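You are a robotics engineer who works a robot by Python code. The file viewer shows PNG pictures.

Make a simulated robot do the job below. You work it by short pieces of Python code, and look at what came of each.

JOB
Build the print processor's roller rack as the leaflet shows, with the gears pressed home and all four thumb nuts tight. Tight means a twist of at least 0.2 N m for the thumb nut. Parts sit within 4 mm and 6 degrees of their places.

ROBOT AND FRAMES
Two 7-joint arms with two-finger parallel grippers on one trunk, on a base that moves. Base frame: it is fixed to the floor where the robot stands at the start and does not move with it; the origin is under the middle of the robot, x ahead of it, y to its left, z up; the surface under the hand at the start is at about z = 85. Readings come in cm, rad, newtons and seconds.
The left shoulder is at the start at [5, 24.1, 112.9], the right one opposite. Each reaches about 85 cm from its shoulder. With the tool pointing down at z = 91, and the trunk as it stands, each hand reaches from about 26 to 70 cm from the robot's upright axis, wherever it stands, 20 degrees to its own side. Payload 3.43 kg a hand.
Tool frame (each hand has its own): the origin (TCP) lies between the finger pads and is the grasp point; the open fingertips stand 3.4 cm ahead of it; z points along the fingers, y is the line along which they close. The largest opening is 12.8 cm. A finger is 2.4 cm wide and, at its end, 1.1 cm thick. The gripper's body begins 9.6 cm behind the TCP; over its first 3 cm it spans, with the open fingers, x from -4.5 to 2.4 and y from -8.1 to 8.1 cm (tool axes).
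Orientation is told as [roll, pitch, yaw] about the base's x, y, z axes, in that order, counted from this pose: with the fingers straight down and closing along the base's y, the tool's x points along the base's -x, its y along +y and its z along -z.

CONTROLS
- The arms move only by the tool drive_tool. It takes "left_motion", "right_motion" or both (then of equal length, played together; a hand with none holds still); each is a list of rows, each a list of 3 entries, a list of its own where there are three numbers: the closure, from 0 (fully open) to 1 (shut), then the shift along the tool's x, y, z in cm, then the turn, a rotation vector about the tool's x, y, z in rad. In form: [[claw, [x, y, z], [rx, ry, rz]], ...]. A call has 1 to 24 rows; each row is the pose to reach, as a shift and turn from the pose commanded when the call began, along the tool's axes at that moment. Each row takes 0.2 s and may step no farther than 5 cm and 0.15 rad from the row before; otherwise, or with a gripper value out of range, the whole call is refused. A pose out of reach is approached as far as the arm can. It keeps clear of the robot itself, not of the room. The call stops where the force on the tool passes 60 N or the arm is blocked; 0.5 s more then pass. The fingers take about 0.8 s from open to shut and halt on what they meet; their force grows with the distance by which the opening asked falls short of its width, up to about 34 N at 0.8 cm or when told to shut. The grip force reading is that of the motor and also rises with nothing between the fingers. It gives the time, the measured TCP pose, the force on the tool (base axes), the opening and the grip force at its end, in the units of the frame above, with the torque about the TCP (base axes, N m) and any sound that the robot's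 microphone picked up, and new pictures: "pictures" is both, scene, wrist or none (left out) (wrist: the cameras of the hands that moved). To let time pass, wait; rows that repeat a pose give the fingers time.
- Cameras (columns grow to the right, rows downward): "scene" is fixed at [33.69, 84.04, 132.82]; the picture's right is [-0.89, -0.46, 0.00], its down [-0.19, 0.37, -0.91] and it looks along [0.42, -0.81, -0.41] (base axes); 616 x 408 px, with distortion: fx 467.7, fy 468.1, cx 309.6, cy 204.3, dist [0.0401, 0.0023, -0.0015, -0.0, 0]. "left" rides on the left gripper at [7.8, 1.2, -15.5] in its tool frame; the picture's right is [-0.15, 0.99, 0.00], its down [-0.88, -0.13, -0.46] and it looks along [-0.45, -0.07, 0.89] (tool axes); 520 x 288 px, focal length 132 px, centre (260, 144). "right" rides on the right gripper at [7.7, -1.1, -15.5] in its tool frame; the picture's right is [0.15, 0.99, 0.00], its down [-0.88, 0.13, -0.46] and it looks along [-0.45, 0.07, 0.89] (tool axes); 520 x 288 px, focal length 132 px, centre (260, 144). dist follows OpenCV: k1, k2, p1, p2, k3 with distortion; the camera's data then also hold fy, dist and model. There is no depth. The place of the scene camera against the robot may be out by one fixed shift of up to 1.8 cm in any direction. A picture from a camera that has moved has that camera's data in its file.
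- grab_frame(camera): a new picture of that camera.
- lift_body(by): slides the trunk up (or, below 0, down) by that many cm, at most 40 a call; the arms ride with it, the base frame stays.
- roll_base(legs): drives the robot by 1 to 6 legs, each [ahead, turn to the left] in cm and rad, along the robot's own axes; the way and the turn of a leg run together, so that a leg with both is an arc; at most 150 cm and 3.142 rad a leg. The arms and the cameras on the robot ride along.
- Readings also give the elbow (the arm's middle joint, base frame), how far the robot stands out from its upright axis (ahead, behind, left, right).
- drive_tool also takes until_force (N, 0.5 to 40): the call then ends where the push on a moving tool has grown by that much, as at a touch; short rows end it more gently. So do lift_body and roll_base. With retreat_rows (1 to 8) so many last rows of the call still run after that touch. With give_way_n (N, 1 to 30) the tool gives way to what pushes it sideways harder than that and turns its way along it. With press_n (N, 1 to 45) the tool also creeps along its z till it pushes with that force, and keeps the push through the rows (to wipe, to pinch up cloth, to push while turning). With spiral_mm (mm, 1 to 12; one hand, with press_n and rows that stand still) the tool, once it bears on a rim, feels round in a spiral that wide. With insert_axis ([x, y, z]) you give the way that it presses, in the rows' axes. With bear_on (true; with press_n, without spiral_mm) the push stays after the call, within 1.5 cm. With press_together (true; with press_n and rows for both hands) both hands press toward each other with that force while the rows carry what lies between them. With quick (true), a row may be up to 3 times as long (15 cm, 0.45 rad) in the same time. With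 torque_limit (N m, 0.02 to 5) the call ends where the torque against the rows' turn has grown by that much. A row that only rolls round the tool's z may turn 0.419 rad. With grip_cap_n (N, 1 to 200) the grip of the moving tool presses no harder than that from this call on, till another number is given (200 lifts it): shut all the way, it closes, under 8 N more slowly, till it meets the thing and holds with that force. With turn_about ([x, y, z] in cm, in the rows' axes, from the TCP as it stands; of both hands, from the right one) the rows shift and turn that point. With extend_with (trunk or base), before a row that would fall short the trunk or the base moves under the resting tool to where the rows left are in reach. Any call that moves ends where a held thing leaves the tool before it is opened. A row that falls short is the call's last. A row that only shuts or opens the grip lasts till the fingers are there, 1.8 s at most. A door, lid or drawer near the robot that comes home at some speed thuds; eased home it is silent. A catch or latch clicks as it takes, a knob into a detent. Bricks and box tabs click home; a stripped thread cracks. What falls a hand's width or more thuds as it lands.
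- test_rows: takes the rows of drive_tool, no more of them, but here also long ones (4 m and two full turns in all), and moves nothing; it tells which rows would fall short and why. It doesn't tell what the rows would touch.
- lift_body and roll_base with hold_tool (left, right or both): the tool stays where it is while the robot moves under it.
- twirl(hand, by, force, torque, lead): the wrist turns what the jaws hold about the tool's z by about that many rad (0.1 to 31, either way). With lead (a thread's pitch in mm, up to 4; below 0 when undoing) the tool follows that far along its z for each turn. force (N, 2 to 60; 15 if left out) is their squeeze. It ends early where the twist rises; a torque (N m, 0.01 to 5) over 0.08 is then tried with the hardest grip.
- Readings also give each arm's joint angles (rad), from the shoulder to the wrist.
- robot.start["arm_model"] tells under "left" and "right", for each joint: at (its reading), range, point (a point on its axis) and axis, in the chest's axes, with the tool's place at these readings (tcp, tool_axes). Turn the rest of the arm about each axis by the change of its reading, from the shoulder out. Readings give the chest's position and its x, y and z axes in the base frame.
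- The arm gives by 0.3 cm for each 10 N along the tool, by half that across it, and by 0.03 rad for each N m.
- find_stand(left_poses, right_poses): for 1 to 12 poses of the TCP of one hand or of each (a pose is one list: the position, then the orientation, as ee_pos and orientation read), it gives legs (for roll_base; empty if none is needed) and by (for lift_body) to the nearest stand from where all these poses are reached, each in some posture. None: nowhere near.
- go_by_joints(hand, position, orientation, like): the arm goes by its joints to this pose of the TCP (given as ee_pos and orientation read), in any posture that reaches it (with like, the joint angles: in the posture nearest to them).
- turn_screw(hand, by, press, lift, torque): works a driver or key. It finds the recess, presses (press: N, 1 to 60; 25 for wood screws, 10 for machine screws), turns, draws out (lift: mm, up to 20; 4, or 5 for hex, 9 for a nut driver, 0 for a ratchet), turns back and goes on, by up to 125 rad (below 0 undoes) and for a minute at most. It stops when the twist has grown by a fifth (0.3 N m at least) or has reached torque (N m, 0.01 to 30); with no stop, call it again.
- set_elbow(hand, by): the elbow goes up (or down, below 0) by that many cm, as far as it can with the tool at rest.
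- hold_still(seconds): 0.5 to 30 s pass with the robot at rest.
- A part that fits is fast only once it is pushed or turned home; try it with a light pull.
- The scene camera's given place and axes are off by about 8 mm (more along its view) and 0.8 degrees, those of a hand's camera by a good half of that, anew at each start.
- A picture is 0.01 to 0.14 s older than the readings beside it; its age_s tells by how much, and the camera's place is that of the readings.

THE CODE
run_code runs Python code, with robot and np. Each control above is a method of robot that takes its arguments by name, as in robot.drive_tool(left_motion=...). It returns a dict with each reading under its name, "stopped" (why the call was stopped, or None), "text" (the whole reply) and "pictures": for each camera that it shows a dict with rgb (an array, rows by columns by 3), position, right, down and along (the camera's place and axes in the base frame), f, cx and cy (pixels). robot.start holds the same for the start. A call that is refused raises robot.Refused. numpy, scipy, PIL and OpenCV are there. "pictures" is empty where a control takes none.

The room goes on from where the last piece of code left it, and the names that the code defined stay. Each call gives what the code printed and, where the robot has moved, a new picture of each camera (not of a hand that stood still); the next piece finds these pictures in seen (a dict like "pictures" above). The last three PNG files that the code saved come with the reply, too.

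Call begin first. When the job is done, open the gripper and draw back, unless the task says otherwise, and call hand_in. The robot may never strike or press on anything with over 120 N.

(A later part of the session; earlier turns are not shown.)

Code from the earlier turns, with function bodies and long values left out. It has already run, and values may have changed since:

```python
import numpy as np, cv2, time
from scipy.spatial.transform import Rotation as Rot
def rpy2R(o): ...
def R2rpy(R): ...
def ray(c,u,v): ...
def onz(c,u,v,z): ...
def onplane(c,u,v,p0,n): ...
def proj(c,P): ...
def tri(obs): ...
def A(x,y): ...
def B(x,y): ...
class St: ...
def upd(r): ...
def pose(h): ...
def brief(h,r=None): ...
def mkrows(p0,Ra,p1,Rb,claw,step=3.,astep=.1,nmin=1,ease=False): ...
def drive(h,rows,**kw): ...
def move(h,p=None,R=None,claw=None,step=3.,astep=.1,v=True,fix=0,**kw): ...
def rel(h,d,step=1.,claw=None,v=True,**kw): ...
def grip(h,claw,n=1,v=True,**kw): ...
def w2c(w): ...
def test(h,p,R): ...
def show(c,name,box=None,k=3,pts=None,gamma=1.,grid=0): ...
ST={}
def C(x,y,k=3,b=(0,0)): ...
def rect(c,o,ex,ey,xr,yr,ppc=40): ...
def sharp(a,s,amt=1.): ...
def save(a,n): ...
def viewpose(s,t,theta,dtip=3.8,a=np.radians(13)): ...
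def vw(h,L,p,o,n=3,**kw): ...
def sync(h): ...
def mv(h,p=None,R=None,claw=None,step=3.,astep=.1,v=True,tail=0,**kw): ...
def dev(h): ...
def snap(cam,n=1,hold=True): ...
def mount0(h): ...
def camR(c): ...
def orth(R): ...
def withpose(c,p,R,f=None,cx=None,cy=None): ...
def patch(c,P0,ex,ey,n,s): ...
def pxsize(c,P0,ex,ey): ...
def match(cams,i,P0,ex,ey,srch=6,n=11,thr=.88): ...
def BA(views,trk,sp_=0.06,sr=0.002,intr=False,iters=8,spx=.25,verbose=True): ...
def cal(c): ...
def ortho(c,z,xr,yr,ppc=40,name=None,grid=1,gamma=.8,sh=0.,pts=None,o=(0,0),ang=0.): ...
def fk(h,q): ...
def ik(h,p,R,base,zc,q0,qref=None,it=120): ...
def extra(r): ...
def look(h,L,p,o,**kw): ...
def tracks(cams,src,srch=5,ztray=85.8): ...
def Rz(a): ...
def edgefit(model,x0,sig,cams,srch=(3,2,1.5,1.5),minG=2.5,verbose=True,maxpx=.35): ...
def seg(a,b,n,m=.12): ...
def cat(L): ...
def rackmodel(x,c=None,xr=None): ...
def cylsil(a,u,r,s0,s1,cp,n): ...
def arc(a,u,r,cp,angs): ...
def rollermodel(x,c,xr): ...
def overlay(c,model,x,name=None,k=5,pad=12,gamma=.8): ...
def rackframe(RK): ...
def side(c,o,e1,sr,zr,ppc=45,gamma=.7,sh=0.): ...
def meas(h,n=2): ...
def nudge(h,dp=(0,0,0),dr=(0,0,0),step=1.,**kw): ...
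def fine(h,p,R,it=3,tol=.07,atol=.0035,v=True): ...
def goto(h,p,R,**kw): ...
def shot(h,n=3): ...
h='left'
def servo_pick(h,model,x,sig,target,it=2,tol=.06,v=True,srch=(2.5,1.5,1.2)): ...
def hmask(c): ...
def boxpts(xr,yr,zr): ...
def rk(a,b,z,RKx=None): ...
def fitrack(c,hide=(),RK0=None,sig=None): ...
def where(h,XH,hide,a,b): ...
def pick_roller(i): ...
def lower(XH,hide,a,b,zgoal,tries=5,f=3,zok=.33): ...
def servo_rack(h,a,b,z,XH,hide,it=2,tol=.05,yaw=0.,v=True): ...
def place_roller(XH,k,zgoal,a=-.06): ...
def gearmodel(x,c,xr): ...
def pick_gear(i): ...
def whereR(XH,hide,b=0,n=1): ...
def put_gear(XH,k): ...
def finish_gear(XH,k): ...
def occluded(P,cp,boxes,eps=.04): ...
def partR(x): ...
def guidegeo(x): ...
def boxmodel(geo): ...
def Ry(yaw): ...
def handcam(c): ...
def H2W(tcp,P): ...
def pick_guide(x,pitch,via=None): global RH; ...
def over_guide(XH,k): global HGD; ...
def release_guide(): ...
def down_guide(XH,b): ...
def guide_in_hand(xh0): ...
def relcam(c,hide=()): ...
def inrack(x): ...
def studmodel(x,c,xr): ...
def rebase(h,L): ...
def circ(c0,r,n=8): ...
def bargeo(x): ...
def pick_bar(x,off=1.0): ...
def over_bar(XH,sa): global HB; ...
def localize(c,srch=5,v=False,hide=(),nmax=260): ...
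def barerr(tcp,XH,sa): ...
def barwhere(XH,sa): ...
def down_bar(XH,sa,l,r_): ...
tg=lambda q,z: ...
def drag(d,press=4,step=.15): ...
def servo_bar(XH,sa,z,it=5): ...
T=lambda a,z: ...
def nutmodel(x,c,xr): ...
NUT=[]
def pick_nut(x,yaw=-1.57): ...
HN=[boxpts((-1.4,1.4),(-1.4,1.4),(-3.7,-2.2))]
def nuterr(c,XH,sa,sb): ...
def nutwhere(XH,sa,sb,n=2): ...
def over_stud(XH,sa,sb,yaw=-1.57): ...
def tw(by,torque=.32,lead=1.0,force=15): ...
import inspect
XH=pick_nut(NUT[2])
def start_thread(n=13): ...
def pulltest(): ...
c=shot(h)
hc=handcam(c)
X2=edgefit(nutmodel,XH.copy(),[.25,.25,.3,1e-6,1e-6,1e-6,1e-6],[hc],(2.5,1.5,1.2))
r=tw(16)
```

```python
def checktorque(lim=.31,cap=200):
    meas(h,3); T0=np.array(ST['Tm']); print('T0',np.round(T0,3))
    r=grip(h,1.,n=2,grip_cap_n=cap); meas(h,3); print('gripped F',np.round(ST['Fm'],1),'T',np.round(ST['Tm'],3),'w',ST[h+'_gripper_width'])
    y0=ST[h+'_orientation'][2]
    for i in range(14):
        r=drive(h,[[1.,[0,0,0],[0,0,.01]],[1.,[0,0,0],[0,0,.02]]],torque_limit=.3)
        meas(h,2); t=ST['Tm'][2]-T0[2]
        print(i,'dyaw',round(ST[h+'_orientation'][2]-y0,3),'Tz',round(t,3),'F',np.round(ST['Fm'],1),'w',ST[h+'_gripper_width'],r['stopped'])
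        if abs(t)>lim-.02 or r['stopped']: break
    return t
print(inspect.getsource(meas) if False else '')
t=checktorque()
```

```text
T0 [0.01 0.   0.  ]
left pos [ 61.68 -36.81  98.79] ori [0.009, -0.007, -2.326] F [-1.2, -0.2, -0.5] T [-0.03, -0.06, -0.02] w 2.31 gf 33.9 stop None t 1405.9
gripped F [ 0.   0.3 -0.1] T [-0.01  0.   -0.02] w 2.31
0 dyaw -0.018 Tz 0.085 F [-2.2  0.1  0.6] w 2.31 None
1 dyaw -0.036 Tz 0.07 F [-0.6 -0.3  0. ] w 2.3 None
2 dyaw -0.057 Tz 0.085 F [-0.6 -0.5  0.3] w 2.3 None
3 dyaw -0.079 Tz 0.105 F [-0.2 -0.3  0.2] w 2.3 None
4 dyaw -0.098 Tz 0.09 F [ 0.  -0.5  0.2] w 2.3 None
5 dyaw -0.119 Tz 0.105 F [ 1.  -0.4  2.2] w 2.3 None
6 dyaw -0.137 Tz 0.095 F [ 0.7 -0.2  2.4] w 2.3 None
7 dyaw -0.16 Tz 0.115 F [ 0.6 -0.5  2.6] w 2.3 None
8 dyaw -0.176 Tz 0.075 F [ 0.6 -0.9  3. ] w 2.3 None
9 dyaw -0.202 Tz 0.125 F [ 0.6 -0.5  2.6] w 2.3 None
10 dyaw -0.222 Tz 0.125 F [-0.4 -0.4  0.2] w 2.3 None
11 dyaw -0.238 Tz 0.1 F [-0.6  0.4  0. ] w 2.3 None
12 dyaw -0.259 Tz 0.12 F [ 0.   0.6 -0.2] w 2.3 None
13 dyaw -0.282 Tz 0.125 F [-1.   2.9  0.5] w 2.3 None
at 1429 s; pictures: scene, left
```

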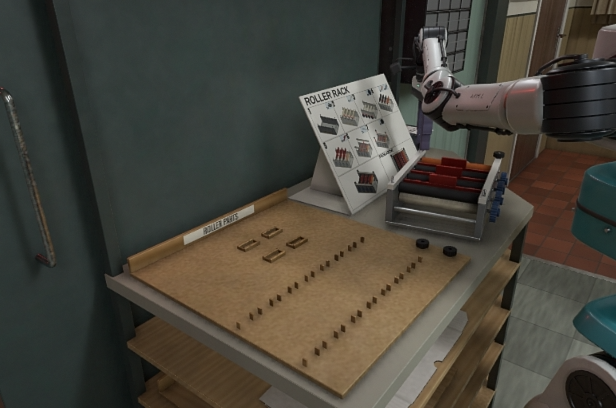

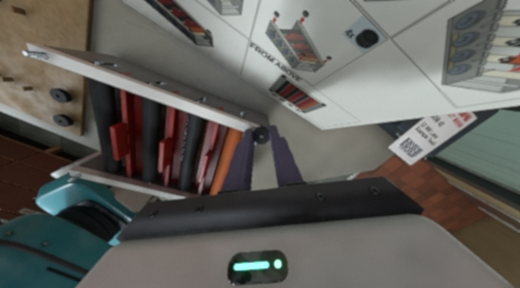

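```python
def turnlim(n=16,step=.04,lim=.2):
    y0=ST[h+'_orientation'][2]; 
    r=drive(h,[[1.,[0,0,0],[0,0,step*(i+1)]] for i in range(n)],torque_limit=lim); 
    print('dyaw',round(ST[h+'_orientation'][2]-y0,3),'T',ST[h+'_torque'],'F',ST[h+'_wrist_force'],'w',ST[h+'_gripper_width'],'z',ST[h+'_ee_pos'],r['stopped'],r.get('sound'))
    meas(h,2); print('  rest T',np.round(ST['Tm'],3),'F',np.round(ST['Fm'],1), ST[h+'_joint angles'][6])
    return r
r=turnlim(16,.04,.2)
print(r['text'])
```

```text
>> stopped in row 3 (left hand): the torque grew by the amount asked; the commanded pose is now the measured one
dyaw -0.042 T [0.03, 0.0, -0.1] F [0.8, -0.6, -0.8] w 2.3 z [61.68, -36.79, 98.78] stopped in row 3 (left hand): the torque grew by the amount asked; the commanded pose is now the measured one None
  rest T [-0.01  0.01 -0.05] F [-0.2 -0.4 -0.1] -1.408
time_s: 1430.1
left_ee_pos: [61.68, -36.79, 98.78]
left_orientation: [0.011, -0.007, -2.65]
left_wrist_force: [0.8, -0.6, -0.8]
left_torque: [0.03, 0.0, -0.1]
left_gripper_width: 2.3
left_gripper_force: 33.8
left_joint angles: [1.318, -0.012, -0.621, 0.764, 0.653, -1.936, -1.412]
left_elbow: [51.06, -10.25, 112.84]
right_ee_pos: [16.36, -49.31, 106.95]
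right_orientation: [0.008, -0.005, -0.782]
right_wrist_force: [-1.0, 0.6, 0.8]
right_torque: [0.0, 0.01, -0.03]
right_gripper_width: 12.82
right_gripper_force: 0.1
right_joint angles: [2.157, 1.154, -1.864, 2.046, -1.253, 1.676, -2.26]
right_elbow: [-13.63, -50.28, 126.57]
left joints allow a turn about the tool's z of: [1.571, -4.712]
trunk travel left (down, up): [-36.2, 3.9]
robot x, y, heading: [10.05, -1.52, -0.773]
stands out: [68.5, 28.0, 30.0, 58.3]
chest position: [10.31, -1.4, 119.13]
chest axes: [[0.7139, -0.7002, 0.0], [0.7002, 0.7139, 0.0], [0.0, 0.0, 1.0]]
stops so far: 1
stopped in row 3 (left hand): the torque grew by the amount asked; the commanded pose is now the measured one
at 1431 s; pictures: scene
```

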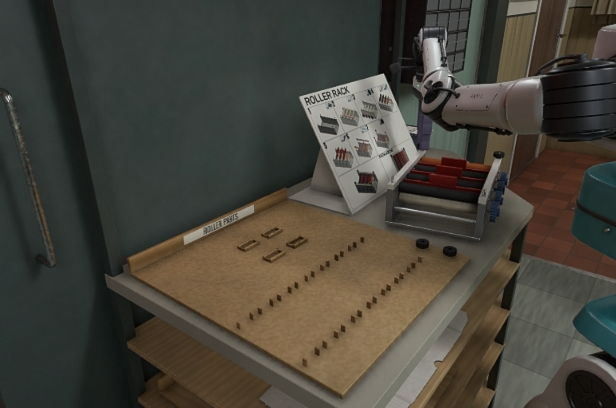

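```python
sync(h); meas(h,2); print(np.round(ST['Tm'],3))
r=turnlim(12,.04,.35)
```

```text
[ 0.    0.   -0.03]
  >> stopped in row 10 (left hand): the torque grew by the amount asked; the commanded pose is now the measured one
dyaw -0.334 T [-0.03, 0.09, -0.13] F [1.0, 1.6, 0.0] w 2.3 z [61.67, -36.79, 98.78] stopped in row 10 (left hand): the torque grew by the amount asked; the commanded pose is now the measured one None
  rest T [ 0.01  0.   -0.07] F [ 0.2 -0.  -0.2] -1.726
at 1437 s; pictures: scene, left
```

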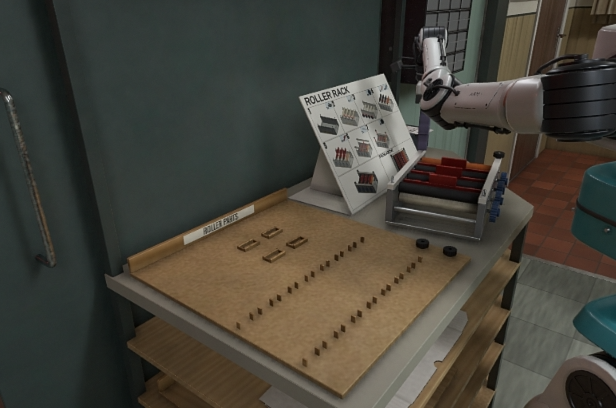

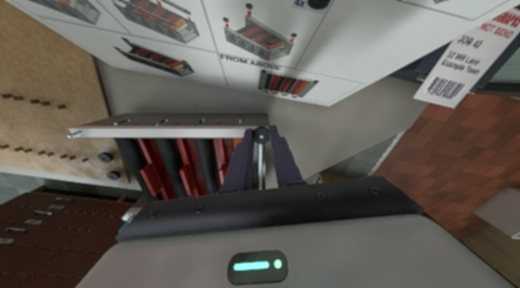

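```python
sync(h)
grip(h,w2c(3.8),n=2)
nudge(h,(0,0,5),step=.8,until_force=6,v=True)
upd(robot.set_elbow(hand='left',by=10)); sync(h); print(ST[h+'_elbow'],ST[h+'_joint angles'])
goto(h,rk(6,-10,104),Ry(-1.57)); brief(h)
cs=snap('scene',3); show(cs,'b.png',(370,120,520,250),6)
c=shot(h); show(c,'a.png',(160,80,360,200),5)
```

```text
left pos [ 61.67 -36.79  98.78] ori [0.008, -0.002, -2.974] F [0.4, 0.1, -0.4] T [0.04, -0.01, 0.0] w 3.81 gf 0.0 stop None t 1437.5
left pos [ 61.78 -36.81 103.76] ori [0.008, -0.002, -2.976] F [0.6, 0.2, 0.0] T [0.0, -0.02, 0.0] w 3.81 gf 0.1 stop None t 1440.0
[52.38, -10.07, 117.02] [1.473, 0.024, -0.812, 0.712, 0.897, -1.944, -1.686]
left pos [ 58.2  -33.52 103.85] ori [0.001, 0.0, -1.571] F [0.4, -0.1, -0.1] T [0.04, 0.05, 0.02] w 3.81 gf 0.0 stop None t 1444.6
at 1446 s; pictures: scene, left, b.png, a.png
```

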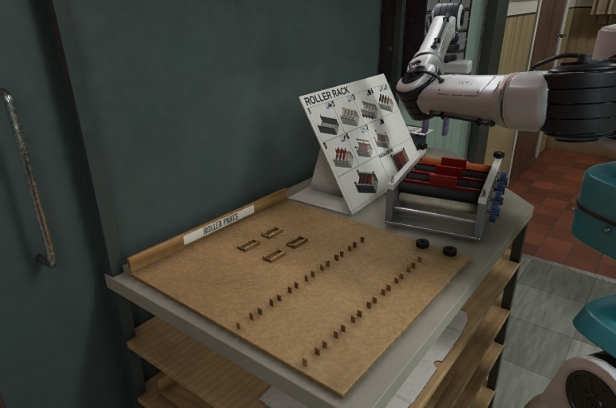

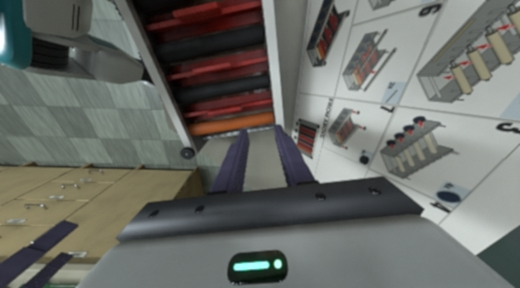

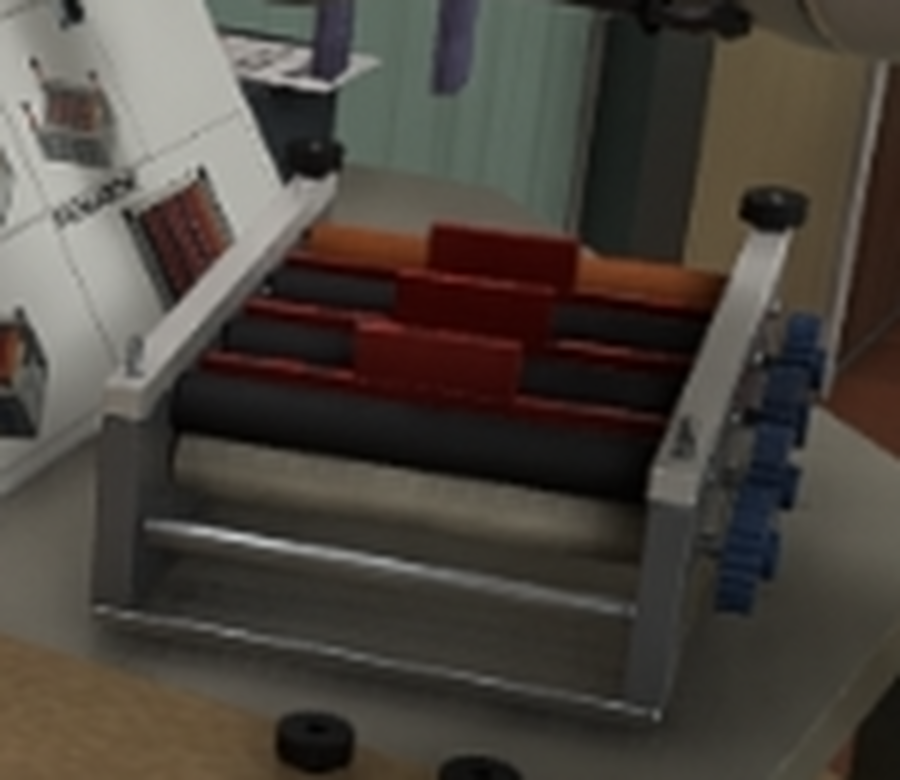

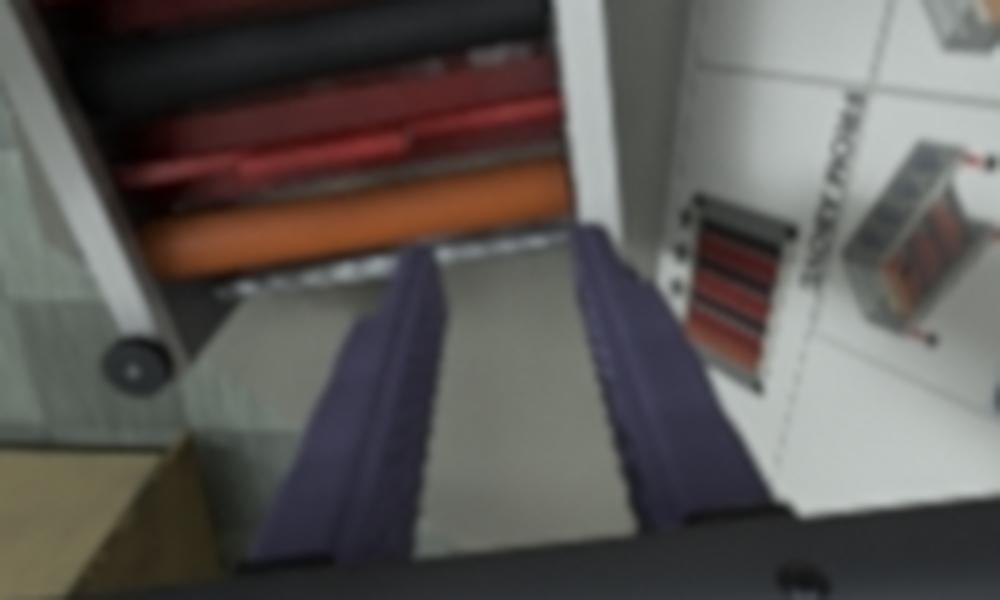

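```python
goto(h,[58,-4,105],Ry(-1.57)); print(ST[h+'_elbow'])
upd(robot.set_elbow(hand='left',by=10)); sync(h); print(ST[h+'_elbow'],ST[h+'_joint angles'])
r=upd(robot.roll_base(legs=[[0,.32]])); sync('left'); sync('right')
print(r['stopped'],r['robot x, y, heading'],r['left_ee_pos'],r['right_ee_pos'],r['left_elbow'],r['right_elbow'])
```

```text
[59.63, 23.51, 116.38]
[59.85, 23.27, 116.32] [1.262, 1.183, -0.869, 2.126, 1.691, -1.983, 0.127]
None [10.12, -1.42, -0.458] [56.46, 10.92, 104.89] [30.98, -44.93, 106.9] [49.35, 37.44, 116.35] [2.91, -55.54, 126.4]
at 1452 s; pictures: scene, right, left
```

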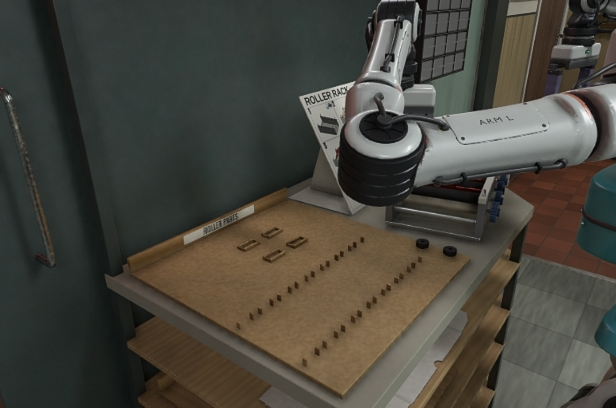

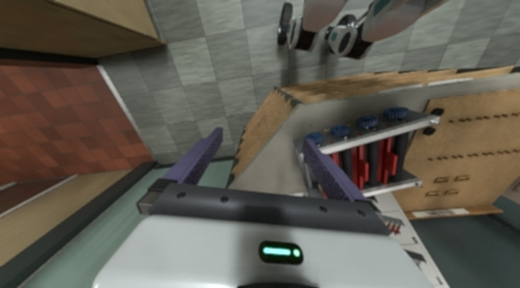

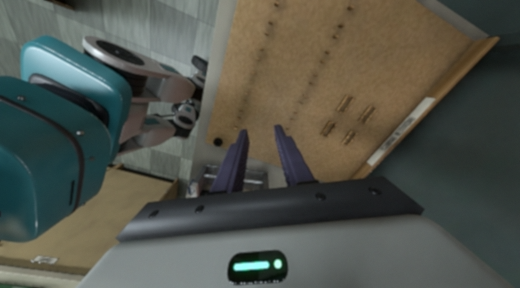

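```python
print([j['range'] for j in robot.start['arm_model']['left']['joints']] if 'joints' in robot.start['arm_model']['left'] else robot.start['arm_model']['left'].keys())
goto(h,[51.67,-.4,101],Ry(-1.57)); print(ST[h+'_elbow'],ST[h+'_joint angles'])
r=upd(robot.set_elbow(hand='left',by=10)); sync(h); print(ST[h+'_elbow'],ST[h+'_joint angles'],r['stopped'])
for p in ([51.67,-.4,89.6],[46.1,.3,89.6],rk(9.49,13.52,99),rk(-9.49,13.52,99)):
    print(test(h,np.array(p),Ry(-1.57)))
```

```text
dict_keys(['at', 'range', 'point', 'axis', 'slides', 'tcp', 'tool_axes'])
[54.13, 27.06, 113.07] [1.26, 0.799, -1.007, 2.157, 1.569, -1.977, 0.183]
[54.08, 29.57, 123.12] [1.78, 0.897, -1.595, 2.157, 1.754, -1.62, 0.15] None
every row is in reach
{'stopped': None, 'text': 'every row is in reach', 'every row is in reach': '', 'pictures': {}}
every row is in reach
{'stopped': None, 'text': 'every row is in reach', 'every row is in reach': '', 'pictures': {}}
every row is in reach
{'stopped': None, 'text': 'every row is in reach', 'every row is in reach': '', 'pictures': {}}
every row is in reach
{'stopped': None, 'text': 'every row is in reach', 'every row is in reach': '', 'pictures': {}}
at 1454 s; pictures: scene, left
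```

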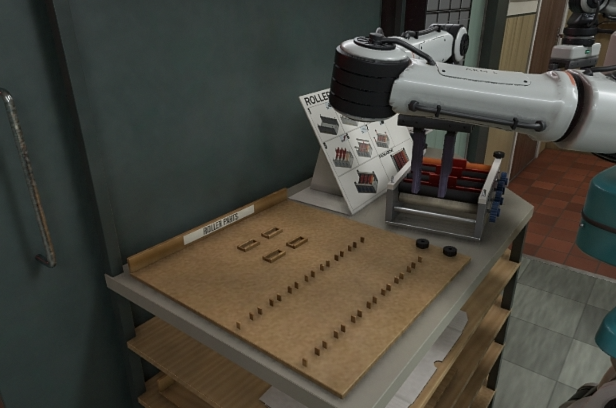

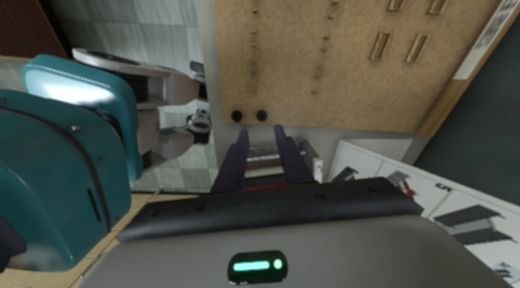

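```python
XH=pick_nut(NUT[1])
print(np.round(XH,2))
goto(h,[52,-1,103.5],Ry(-1.57))
brief(h)
```

```text
servo 0 fit-x [0.048, 0.096, 0.0, 0.0] dp [-0.09  0.11 -0.02] dr [ 0. -7.  0.]
servo 1 fit-x [0.056, 0.097, 0.0, 0.0] dp [-0.08  0.1  -0.02] dr [ 0. -7.  0.]
servo 2 fit-x [-0.066, 0.035, 0.0, 0.0] dp [0.03 0.07 0.27] dr [ 1.  5. -0.]
left pos [51.71 -0.16 89.6 ] ori [0.005, -0.001, -1.57] F [0.2, 0.3, -0.5] T [-0.01, -0.01, 0.01] w 3.63 gf 0.1 stop None t 1464.9
servo 0 fit-x [0.004, 0.124, 0.0, 0.0] dp [-0.   -0.14  0.06] dr [ 1.  5. -0.]
servo 1 fit-x [0.172, 0.036, 0.0, 0.0] dp [0.   0.02 0.03] dr [ 1.  5. -0.]
left pos [51.85 -0.41 89.64] ori [0.005, -0.001, -1.57] F [-0.2, -1.2, 0.4] T [-0.01, 0.02, -0.03] w 2.45 gf 19.8 stop None t 1468.7
left pos [51.58 -0.48 93.68] ori [0.005, -0.003, -1.57] F [-0.7, 0.4, -0.9] T [-0.02, 0.01, 0.01] w 2.45 gf 19.2 stop None t 1470.4
n 18 med 0.07 x [-0.021, 0.004, -3.4, 0.0, 1.18, 1.02, 0.24]
[-0.02  0.   -3.4   0.    1.18  1.02  0.24]
left pos [ 52.1   -0.85 103.32] ori [0.005, -0.003, -1.57] F [0.0, 0.2, 0.2] T [-0.05, -0.01, -0.02] w 2.45 gf 19.9 stop None t 1472.7
at 1473 s; pictures: scene, left, a.png, b.png
```

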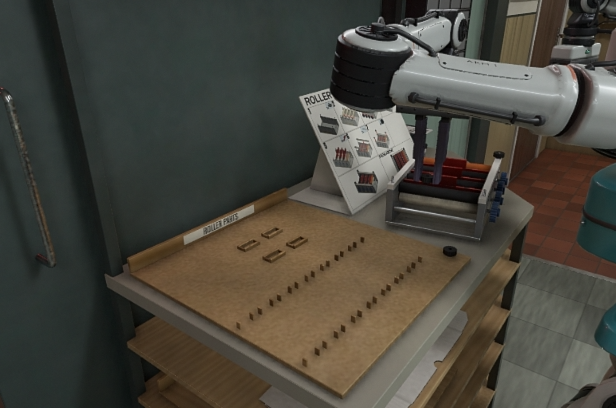

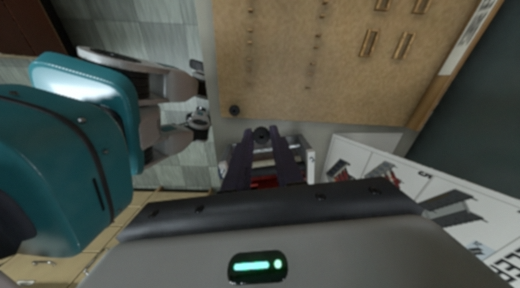

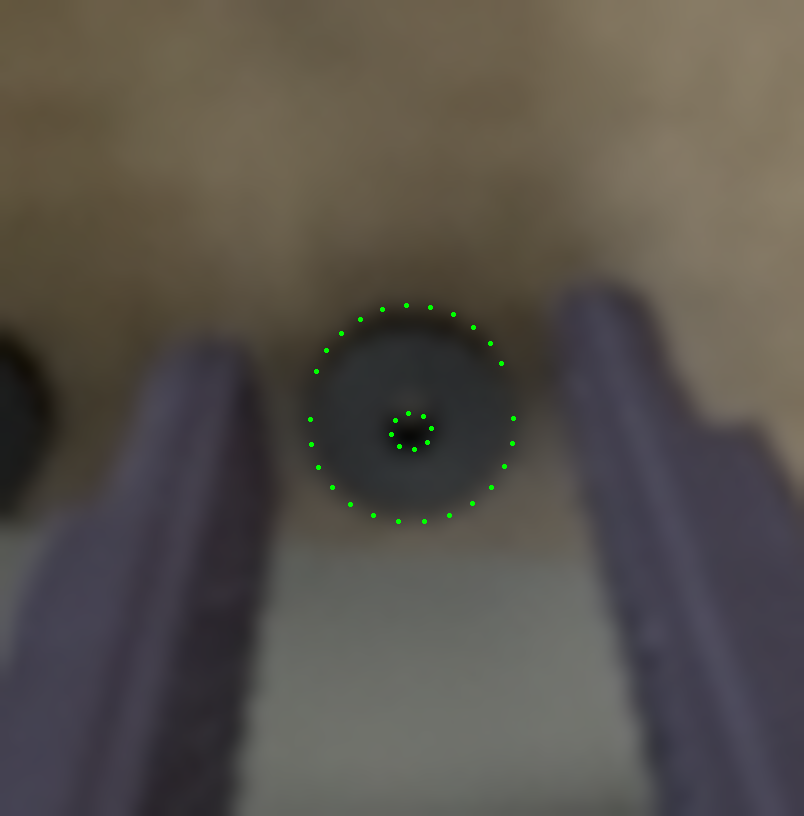

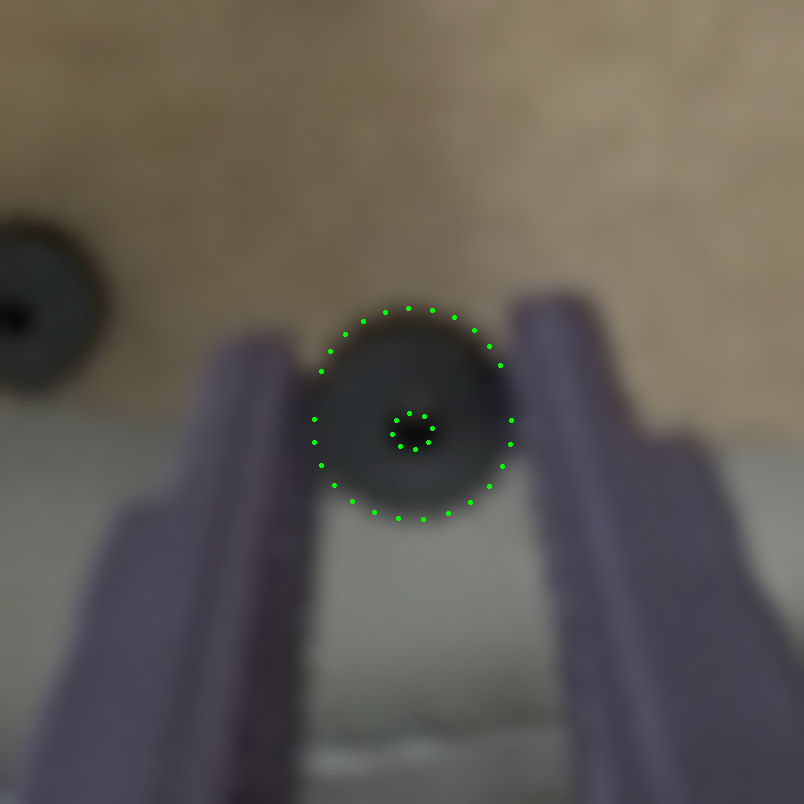

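```python
c,d=over_stud(XH,1,1)
brief(h); print(ST[h+'_elbow'],ST[h+'_joint angles'])
show(c,'a.png',(200,90,320,200),7)
cs=snap('scene',2); show(cs,'b.png',(360,140,440,220),10)
```

```text
loc n {'L': 147, 'T': 6} med 0.18 [ 0.19  0.1  -0.04] [ 1.1  4.3 -2.2] sd [0.02 0.02 0.03]
d [ 0.1  -0.12  0.08] dr [-2.1 -4.3  3.2]
d [ 0.02  0.01 -0.03] dr [-0.6 -2.3  2.4]
left pos [ 61.41  -9.84 100.62] ori [0.0, 0.001, -1.571] F [0.1, 0.1, -0.7] T [0.02, 0.02, 0.0] w 2.45 gf 19.6 stop None t 1478.3
[56.35, 19.86, 123.02] [1.705, 0.574, -1.607, 1.58, 1.684, -1.606, -0.106]
at 1478 s; pictures: scene, left, a.png, b.png
```

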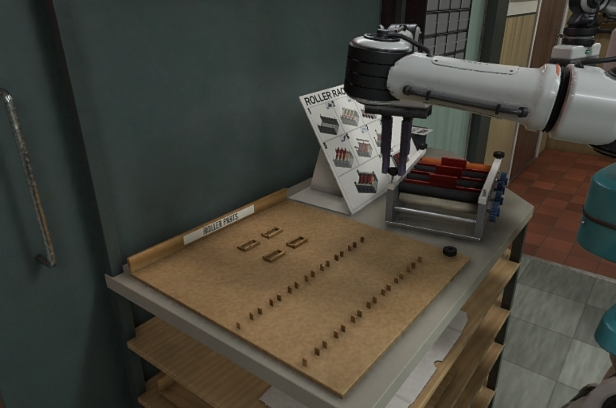

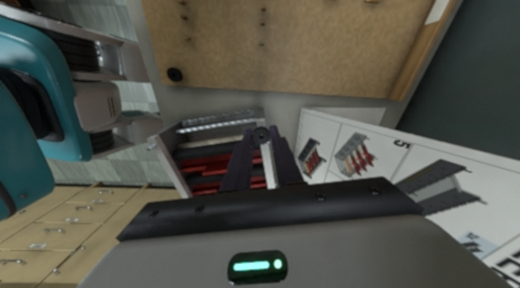

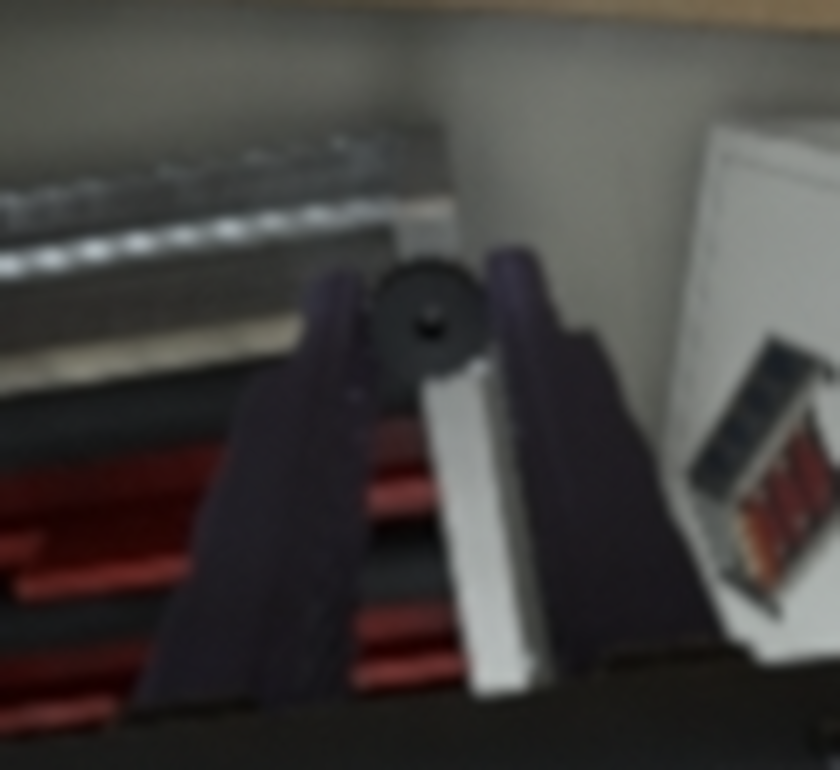

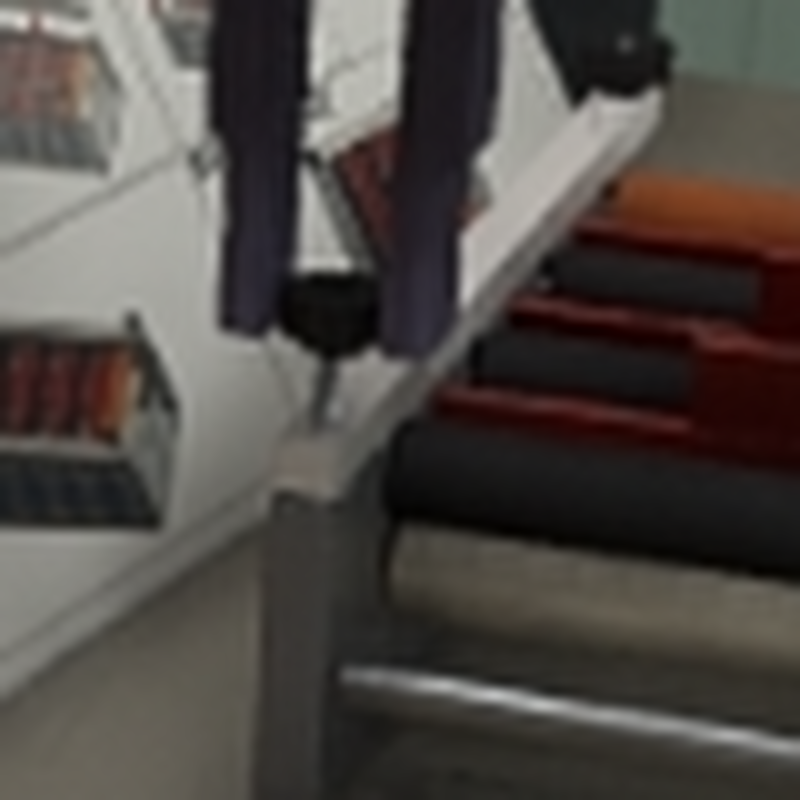

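```python
r=nudge(h,(-d[0]*.5,-d[1]*.5,-1.6),step=.06,until_force=3,v=True)
c,d=nutwhere(XH,1,1)
show(c,'a.png',(230,110,290,160),14)
cs=snap('scene',2); show(cs,'b.png',(370,155,420,205),16)
```

```text
>> stopped in row 16 (left hand): the force on the tool changed by as much as was asked; the commanded pose now lies on the row's line, as far along as the tool got
left pos [61.41 -9.83 99.65] ori [0.003, -0.005, -1.571] F [1.3, -2.6, -0.2] T [-0.04, -0.04, 0.04] w 2.45 gf 19.6 stop stopped in row 16 (left hand): the force on the tool changed by as much as was asked; the commanded pose now lies on the row's line, as far along as the tool got t 1482.0
nut [ 0.12  0.03 96.02] tilt [   -2.    -3. -1574.] F [ 0.8 -2.3 -0.2] T [-0.09 -0.06  0.  ] w 2.45
at 1484 s; pictures: scene, left, a.png, b.png
```

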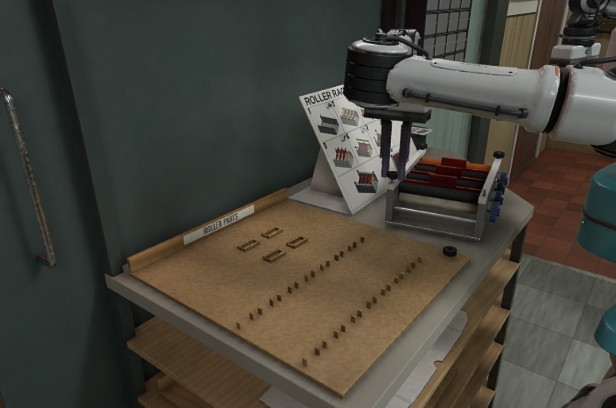

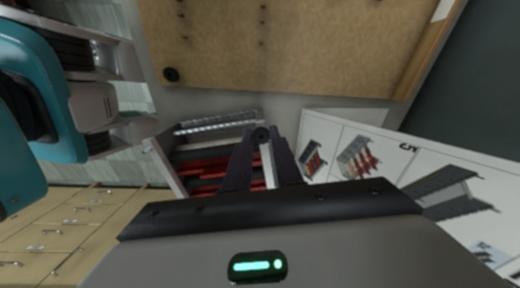

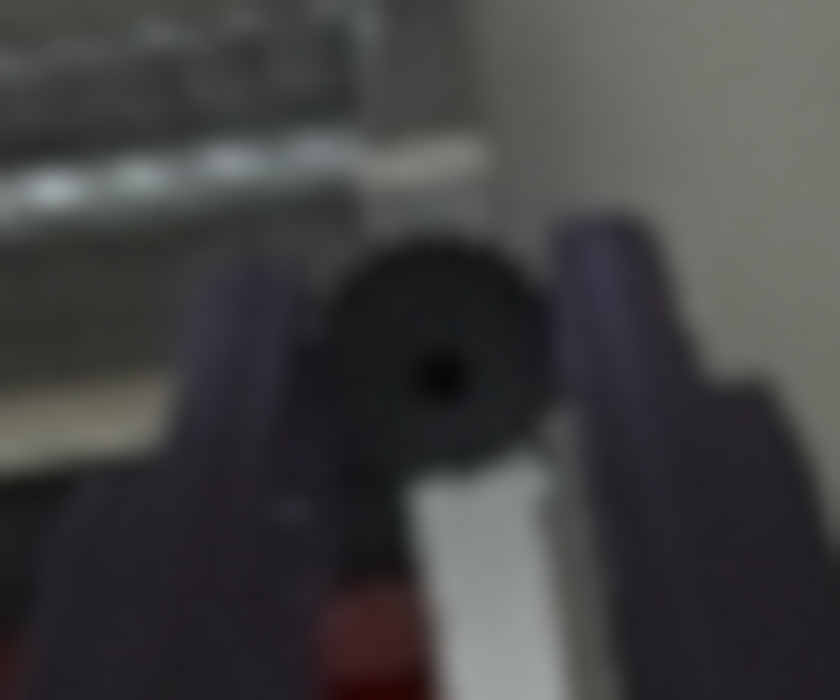

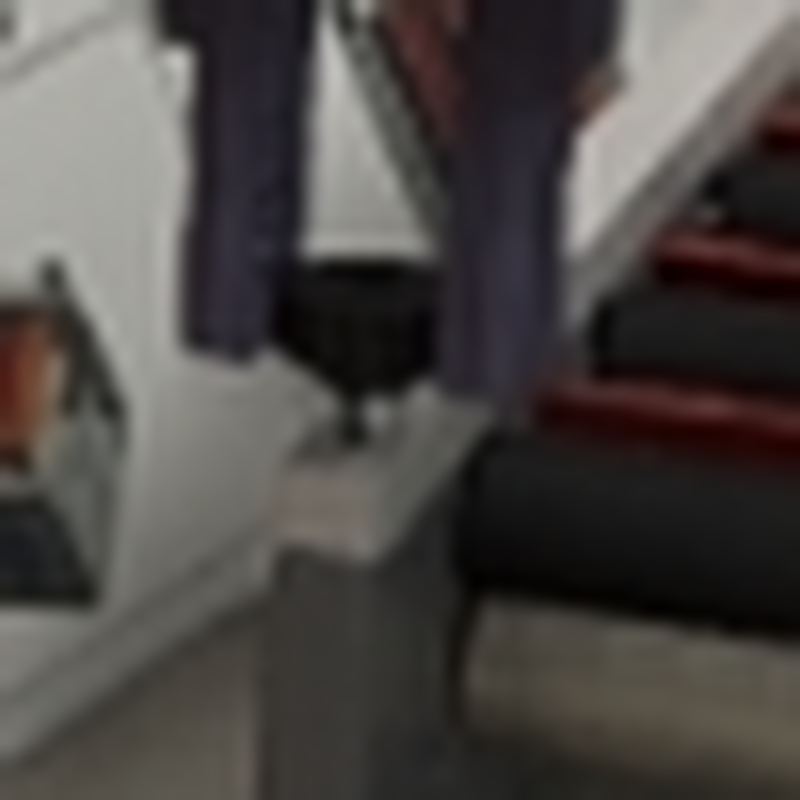

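```python
nudge(h,(0.02,-.05,0)); meas(h,2); print(np.round(ST['Fm'],1),pose(h)[0])
r=nudge(h,(0,0,-.6),step=.04,until_force=4,v=True)
c,d=nutwhere(XH,1,1)
cs=snap('scene',2); show(cs,'b.png',(370,155,420,205),16)
```

```text
[ 1.  -2.5  0. ] [61.41 -9.83 99.65]
left pos [61.43 -9.81 99.25] ori [-0.001, 0.001, -1.569] F [1.2, 1.2, 2.3] T [0.02, 0.04, 0.04] w 2.45 gf 19.0 stop None t 1488.6
nut [ 0.17 -0.01 95.64] tilt [   -7.     3. -1574.] F [3.  1.5 2.2] T [0.05 0.   0.03] w 2.44
at 1491 s; pictures: scene, left, b.png
```

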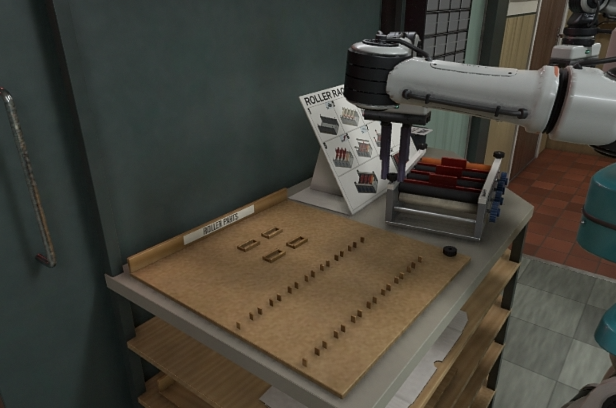

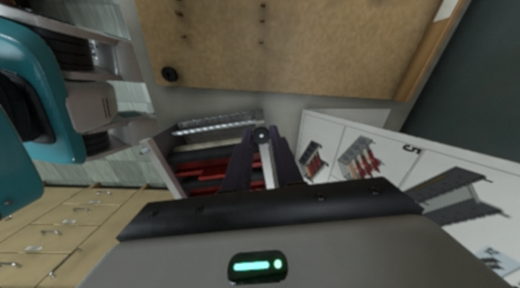

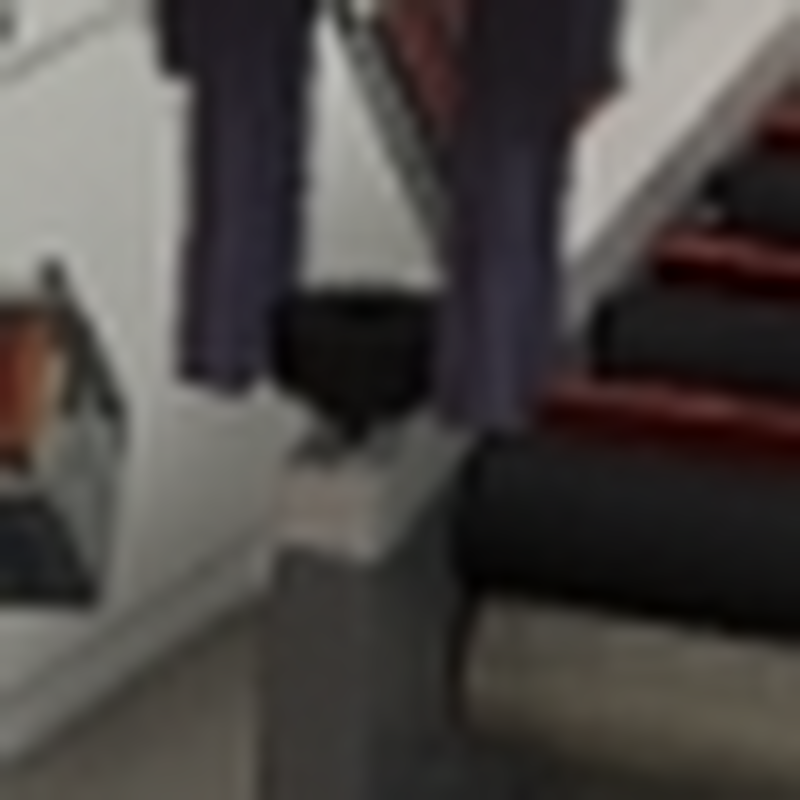

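```python
nudge(h,(0.04,.02,0))
r=drive(h,[[1.,[0,0,0],[0,0,0]]]*6,press_n=4); sync(h); brief(h); print(ST[h+'_joint angles'])
r=start_thread()
r=pulltest()
```

```text
left pos [61.43 -9.81 99.24] ori [-0.001, -0.001, -1.571] F [3.3, 0.0, 2.6] T [-0.03, 0.01, 0.05] w 2.44 gf 19.7 stop None t 1492.4
[1.679, 0.576, -1.613, 1.583, 1.662, -1.585, -0.106]
left pos [61.37 -9.91 99.18] ori [0.0, 0.008, 2.116] F [0.9, 0.0, 2.3] T [-0.02, 0.01, 0.06] w 2.44 gf 19.0 stop None t 1495.4
[1.585, 0.579, -1.482, 1.59, 1.583, -1.66, -2.698]
before [1.6 0.4 2.8] 99.18
pull [-1.  -0.4 -6.2] 99.18 False
at 1500 s; pictures: scene, left
```

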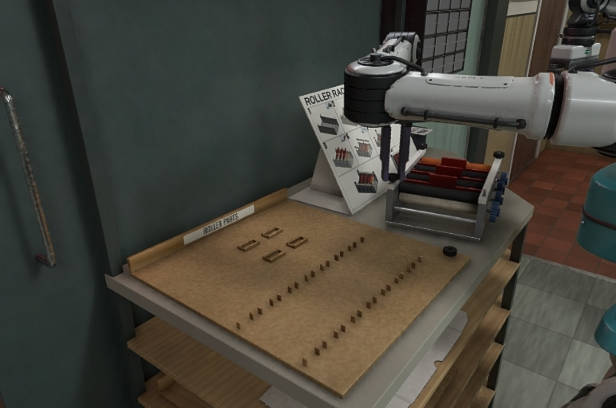

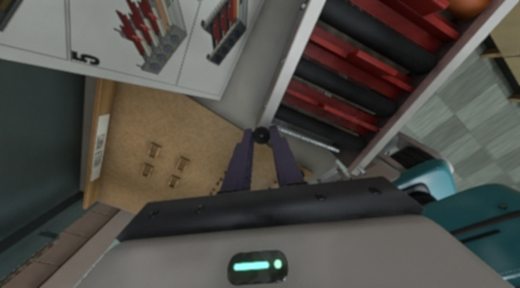

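```python
nudge(h,(0,0,-.28),step=.06); meas(h,2); print(np.round(ST['Fm'],1),pose(h)[0])
grip(h,1.,n=1,grip_cap_n=200)
r=tw(13)
```

```text
[-2.8  2.9  1.1] [61.38 -9.92 99.18]
left pos [61.38 -9.93 99.18] ori [0.0, -0.001, 2.111] F [-2.4, 2.9, 0.8] T [0.07, -0.02, 0.0] w 2.4 gf 33.0 stop None t 1502.6
  >> fingers rolled: 13.003 | strokes: 6
left pos [61.47 -9.86 98.99] ori [0.002, -0.016, -1.472] F [0.1, 0.0, 0.4] T [-0.02, 0.0, -0.02] w 3.84 gf 0.1 stop None t 1558.7
elbow [54.96, 17.46, 110.35] [1.215, 0.469, -0.956, 1.595, 1.234, -1.988, -0.059]
at 1559 s; pictures: scene, left
```

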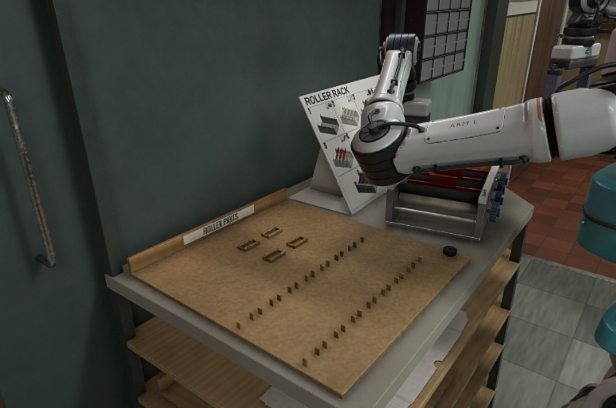

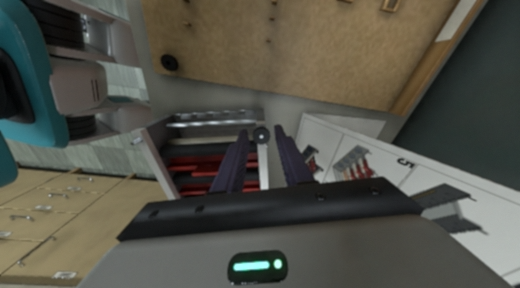

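```python
def recentre(sa,sb,zt=None):
    for i in range(3):
        c=shot(h); hc=handcam(c)
        X2=edgefit(nutmodel,XH.copy(),[.25,.25,.05,1e-6,1e-6,1e-6,1e-6],[hc],(2.5,1.5,1.2))
        p,R=pose(h); rpy=ST[h+'_orientation']
        dw=Rot.from_euler('z',rpy[2]).apply([X2[0],X2[1],0])
        print('off',np.round(X2[:3],2),'rpy',rpy,p)
        if np.abs(X2[:2]).max()<.09 and max(abs(rpy[0]),abs(rpy[1]))<.008: break
        break
    overlay(hc,nutmodel,X2,'b.png',12,pad=25)
    return X2
r=upd(robot.set_elbow(hand='left',by=12)); sync(h); print(ST[h+'_elbow'],ST[h+'_joint angles'],r['stopped'])
X2=recentre(1,1)
```

```text
[56.41, 19.76, 117.19] [1.47, 0.571, -1.333, 1.597, 1.489, -1.738, -0.005] None
n 32 med 0.18 x [-0.033, 0.022, -3.374, 0.0, 1.18, 1.02, 0.24]
off [-0.03  0.02 -3.37] rpy [0.002, -0.016, -1.47] [61.47 -9.84 99.01]
at 1561 s; pictures: scene, b.png
```

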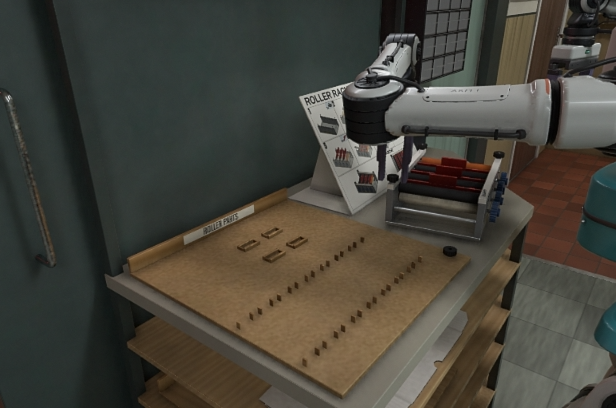

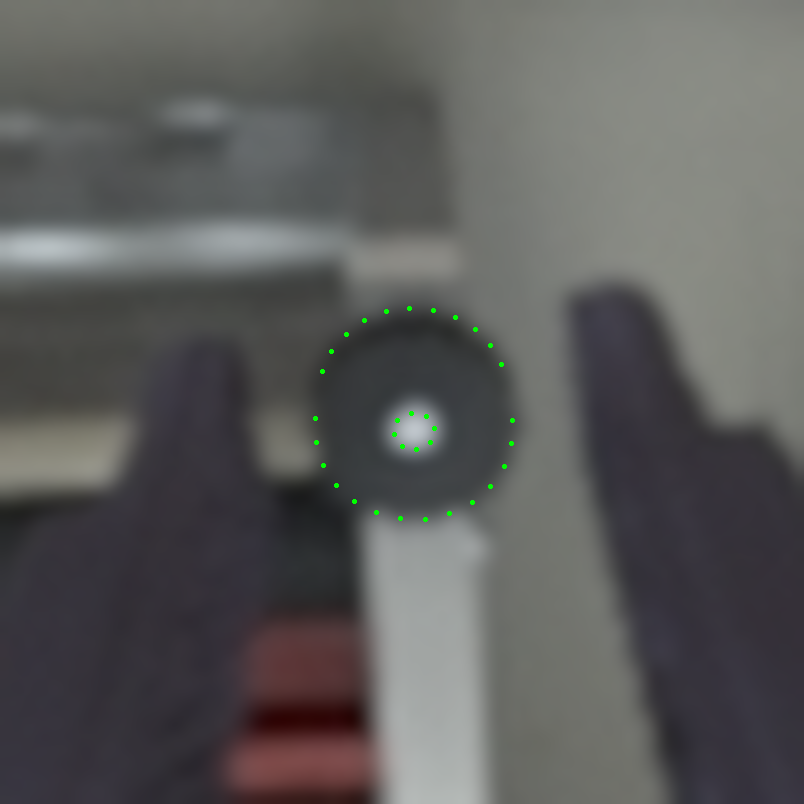

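```python
r=tw(16)
```

```text
>> fingers rolled: 9.861 | strokes: 7 | stopped: the twist at the wrist rose to the torque asked for
left pos [61.35 -9.94 98.7 ] ori [0.005, -0.014, -2.055] F [0.3, 0.3, -0.3] T [0.03, -0.01, 0.01] w 3.82 gf 0.0 stop the twist at the wrist rose to the torque asked for t 1613.5
elbow [55.29, 17.58, 111.17] [1.234, 0.482, -0.993, 1.593, 1.258, -1.962, -0.639]
at 1614 s; pictures: scene, left
```

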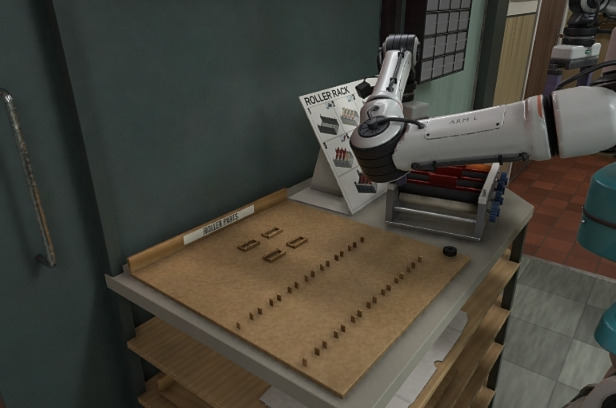

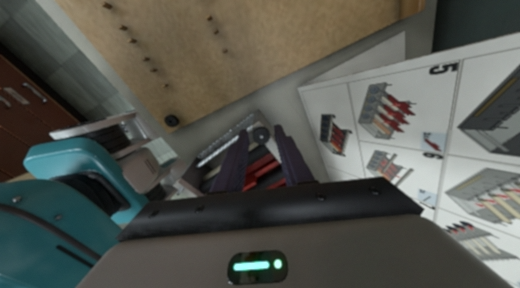

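```python
r=upd(robot.set_elbow(hand='left',by=12)); sync(h); print(ST[h+'_elbow'])
grip(h,1.,n=2,grip_cap_n=200); meas(h,2); print(np.round(ST['Fm'],1),np.round(ST['Tm'],3))
r=turnlim(16,.04,.31)
```

```text
[56.1, 19.71, 123.33]
left pos [61.42 -9.92 98.73] ori [0.007, -0.012, -2.054] F [-0.9, 0.2, 0.6] T [0.02, -0.03, -0.02] w 2.32 gf 34.1 stop None t 1616.1
[ 0.3 -0.2  0.2] [-0.03  0.    0.01]
  >> stopped in row 3 (left hand): the torque grew by the amount asked; the commanded pose is now the measured one
dyaw -0.063 T [0.07, 0.04, -0.09] F [0.3, -0.1, -0.7] w 2.32 z [61.42, -9.92, 98.73] stopped in row 3 (left hand): the torque grew by the amount asked; the commanded pose is now the measured one None
  rest T [-0.02  0.03 -0.04] F [-0.4 -0.2  0.2] -0.653
at 1619 s; pictures: scene, left
```

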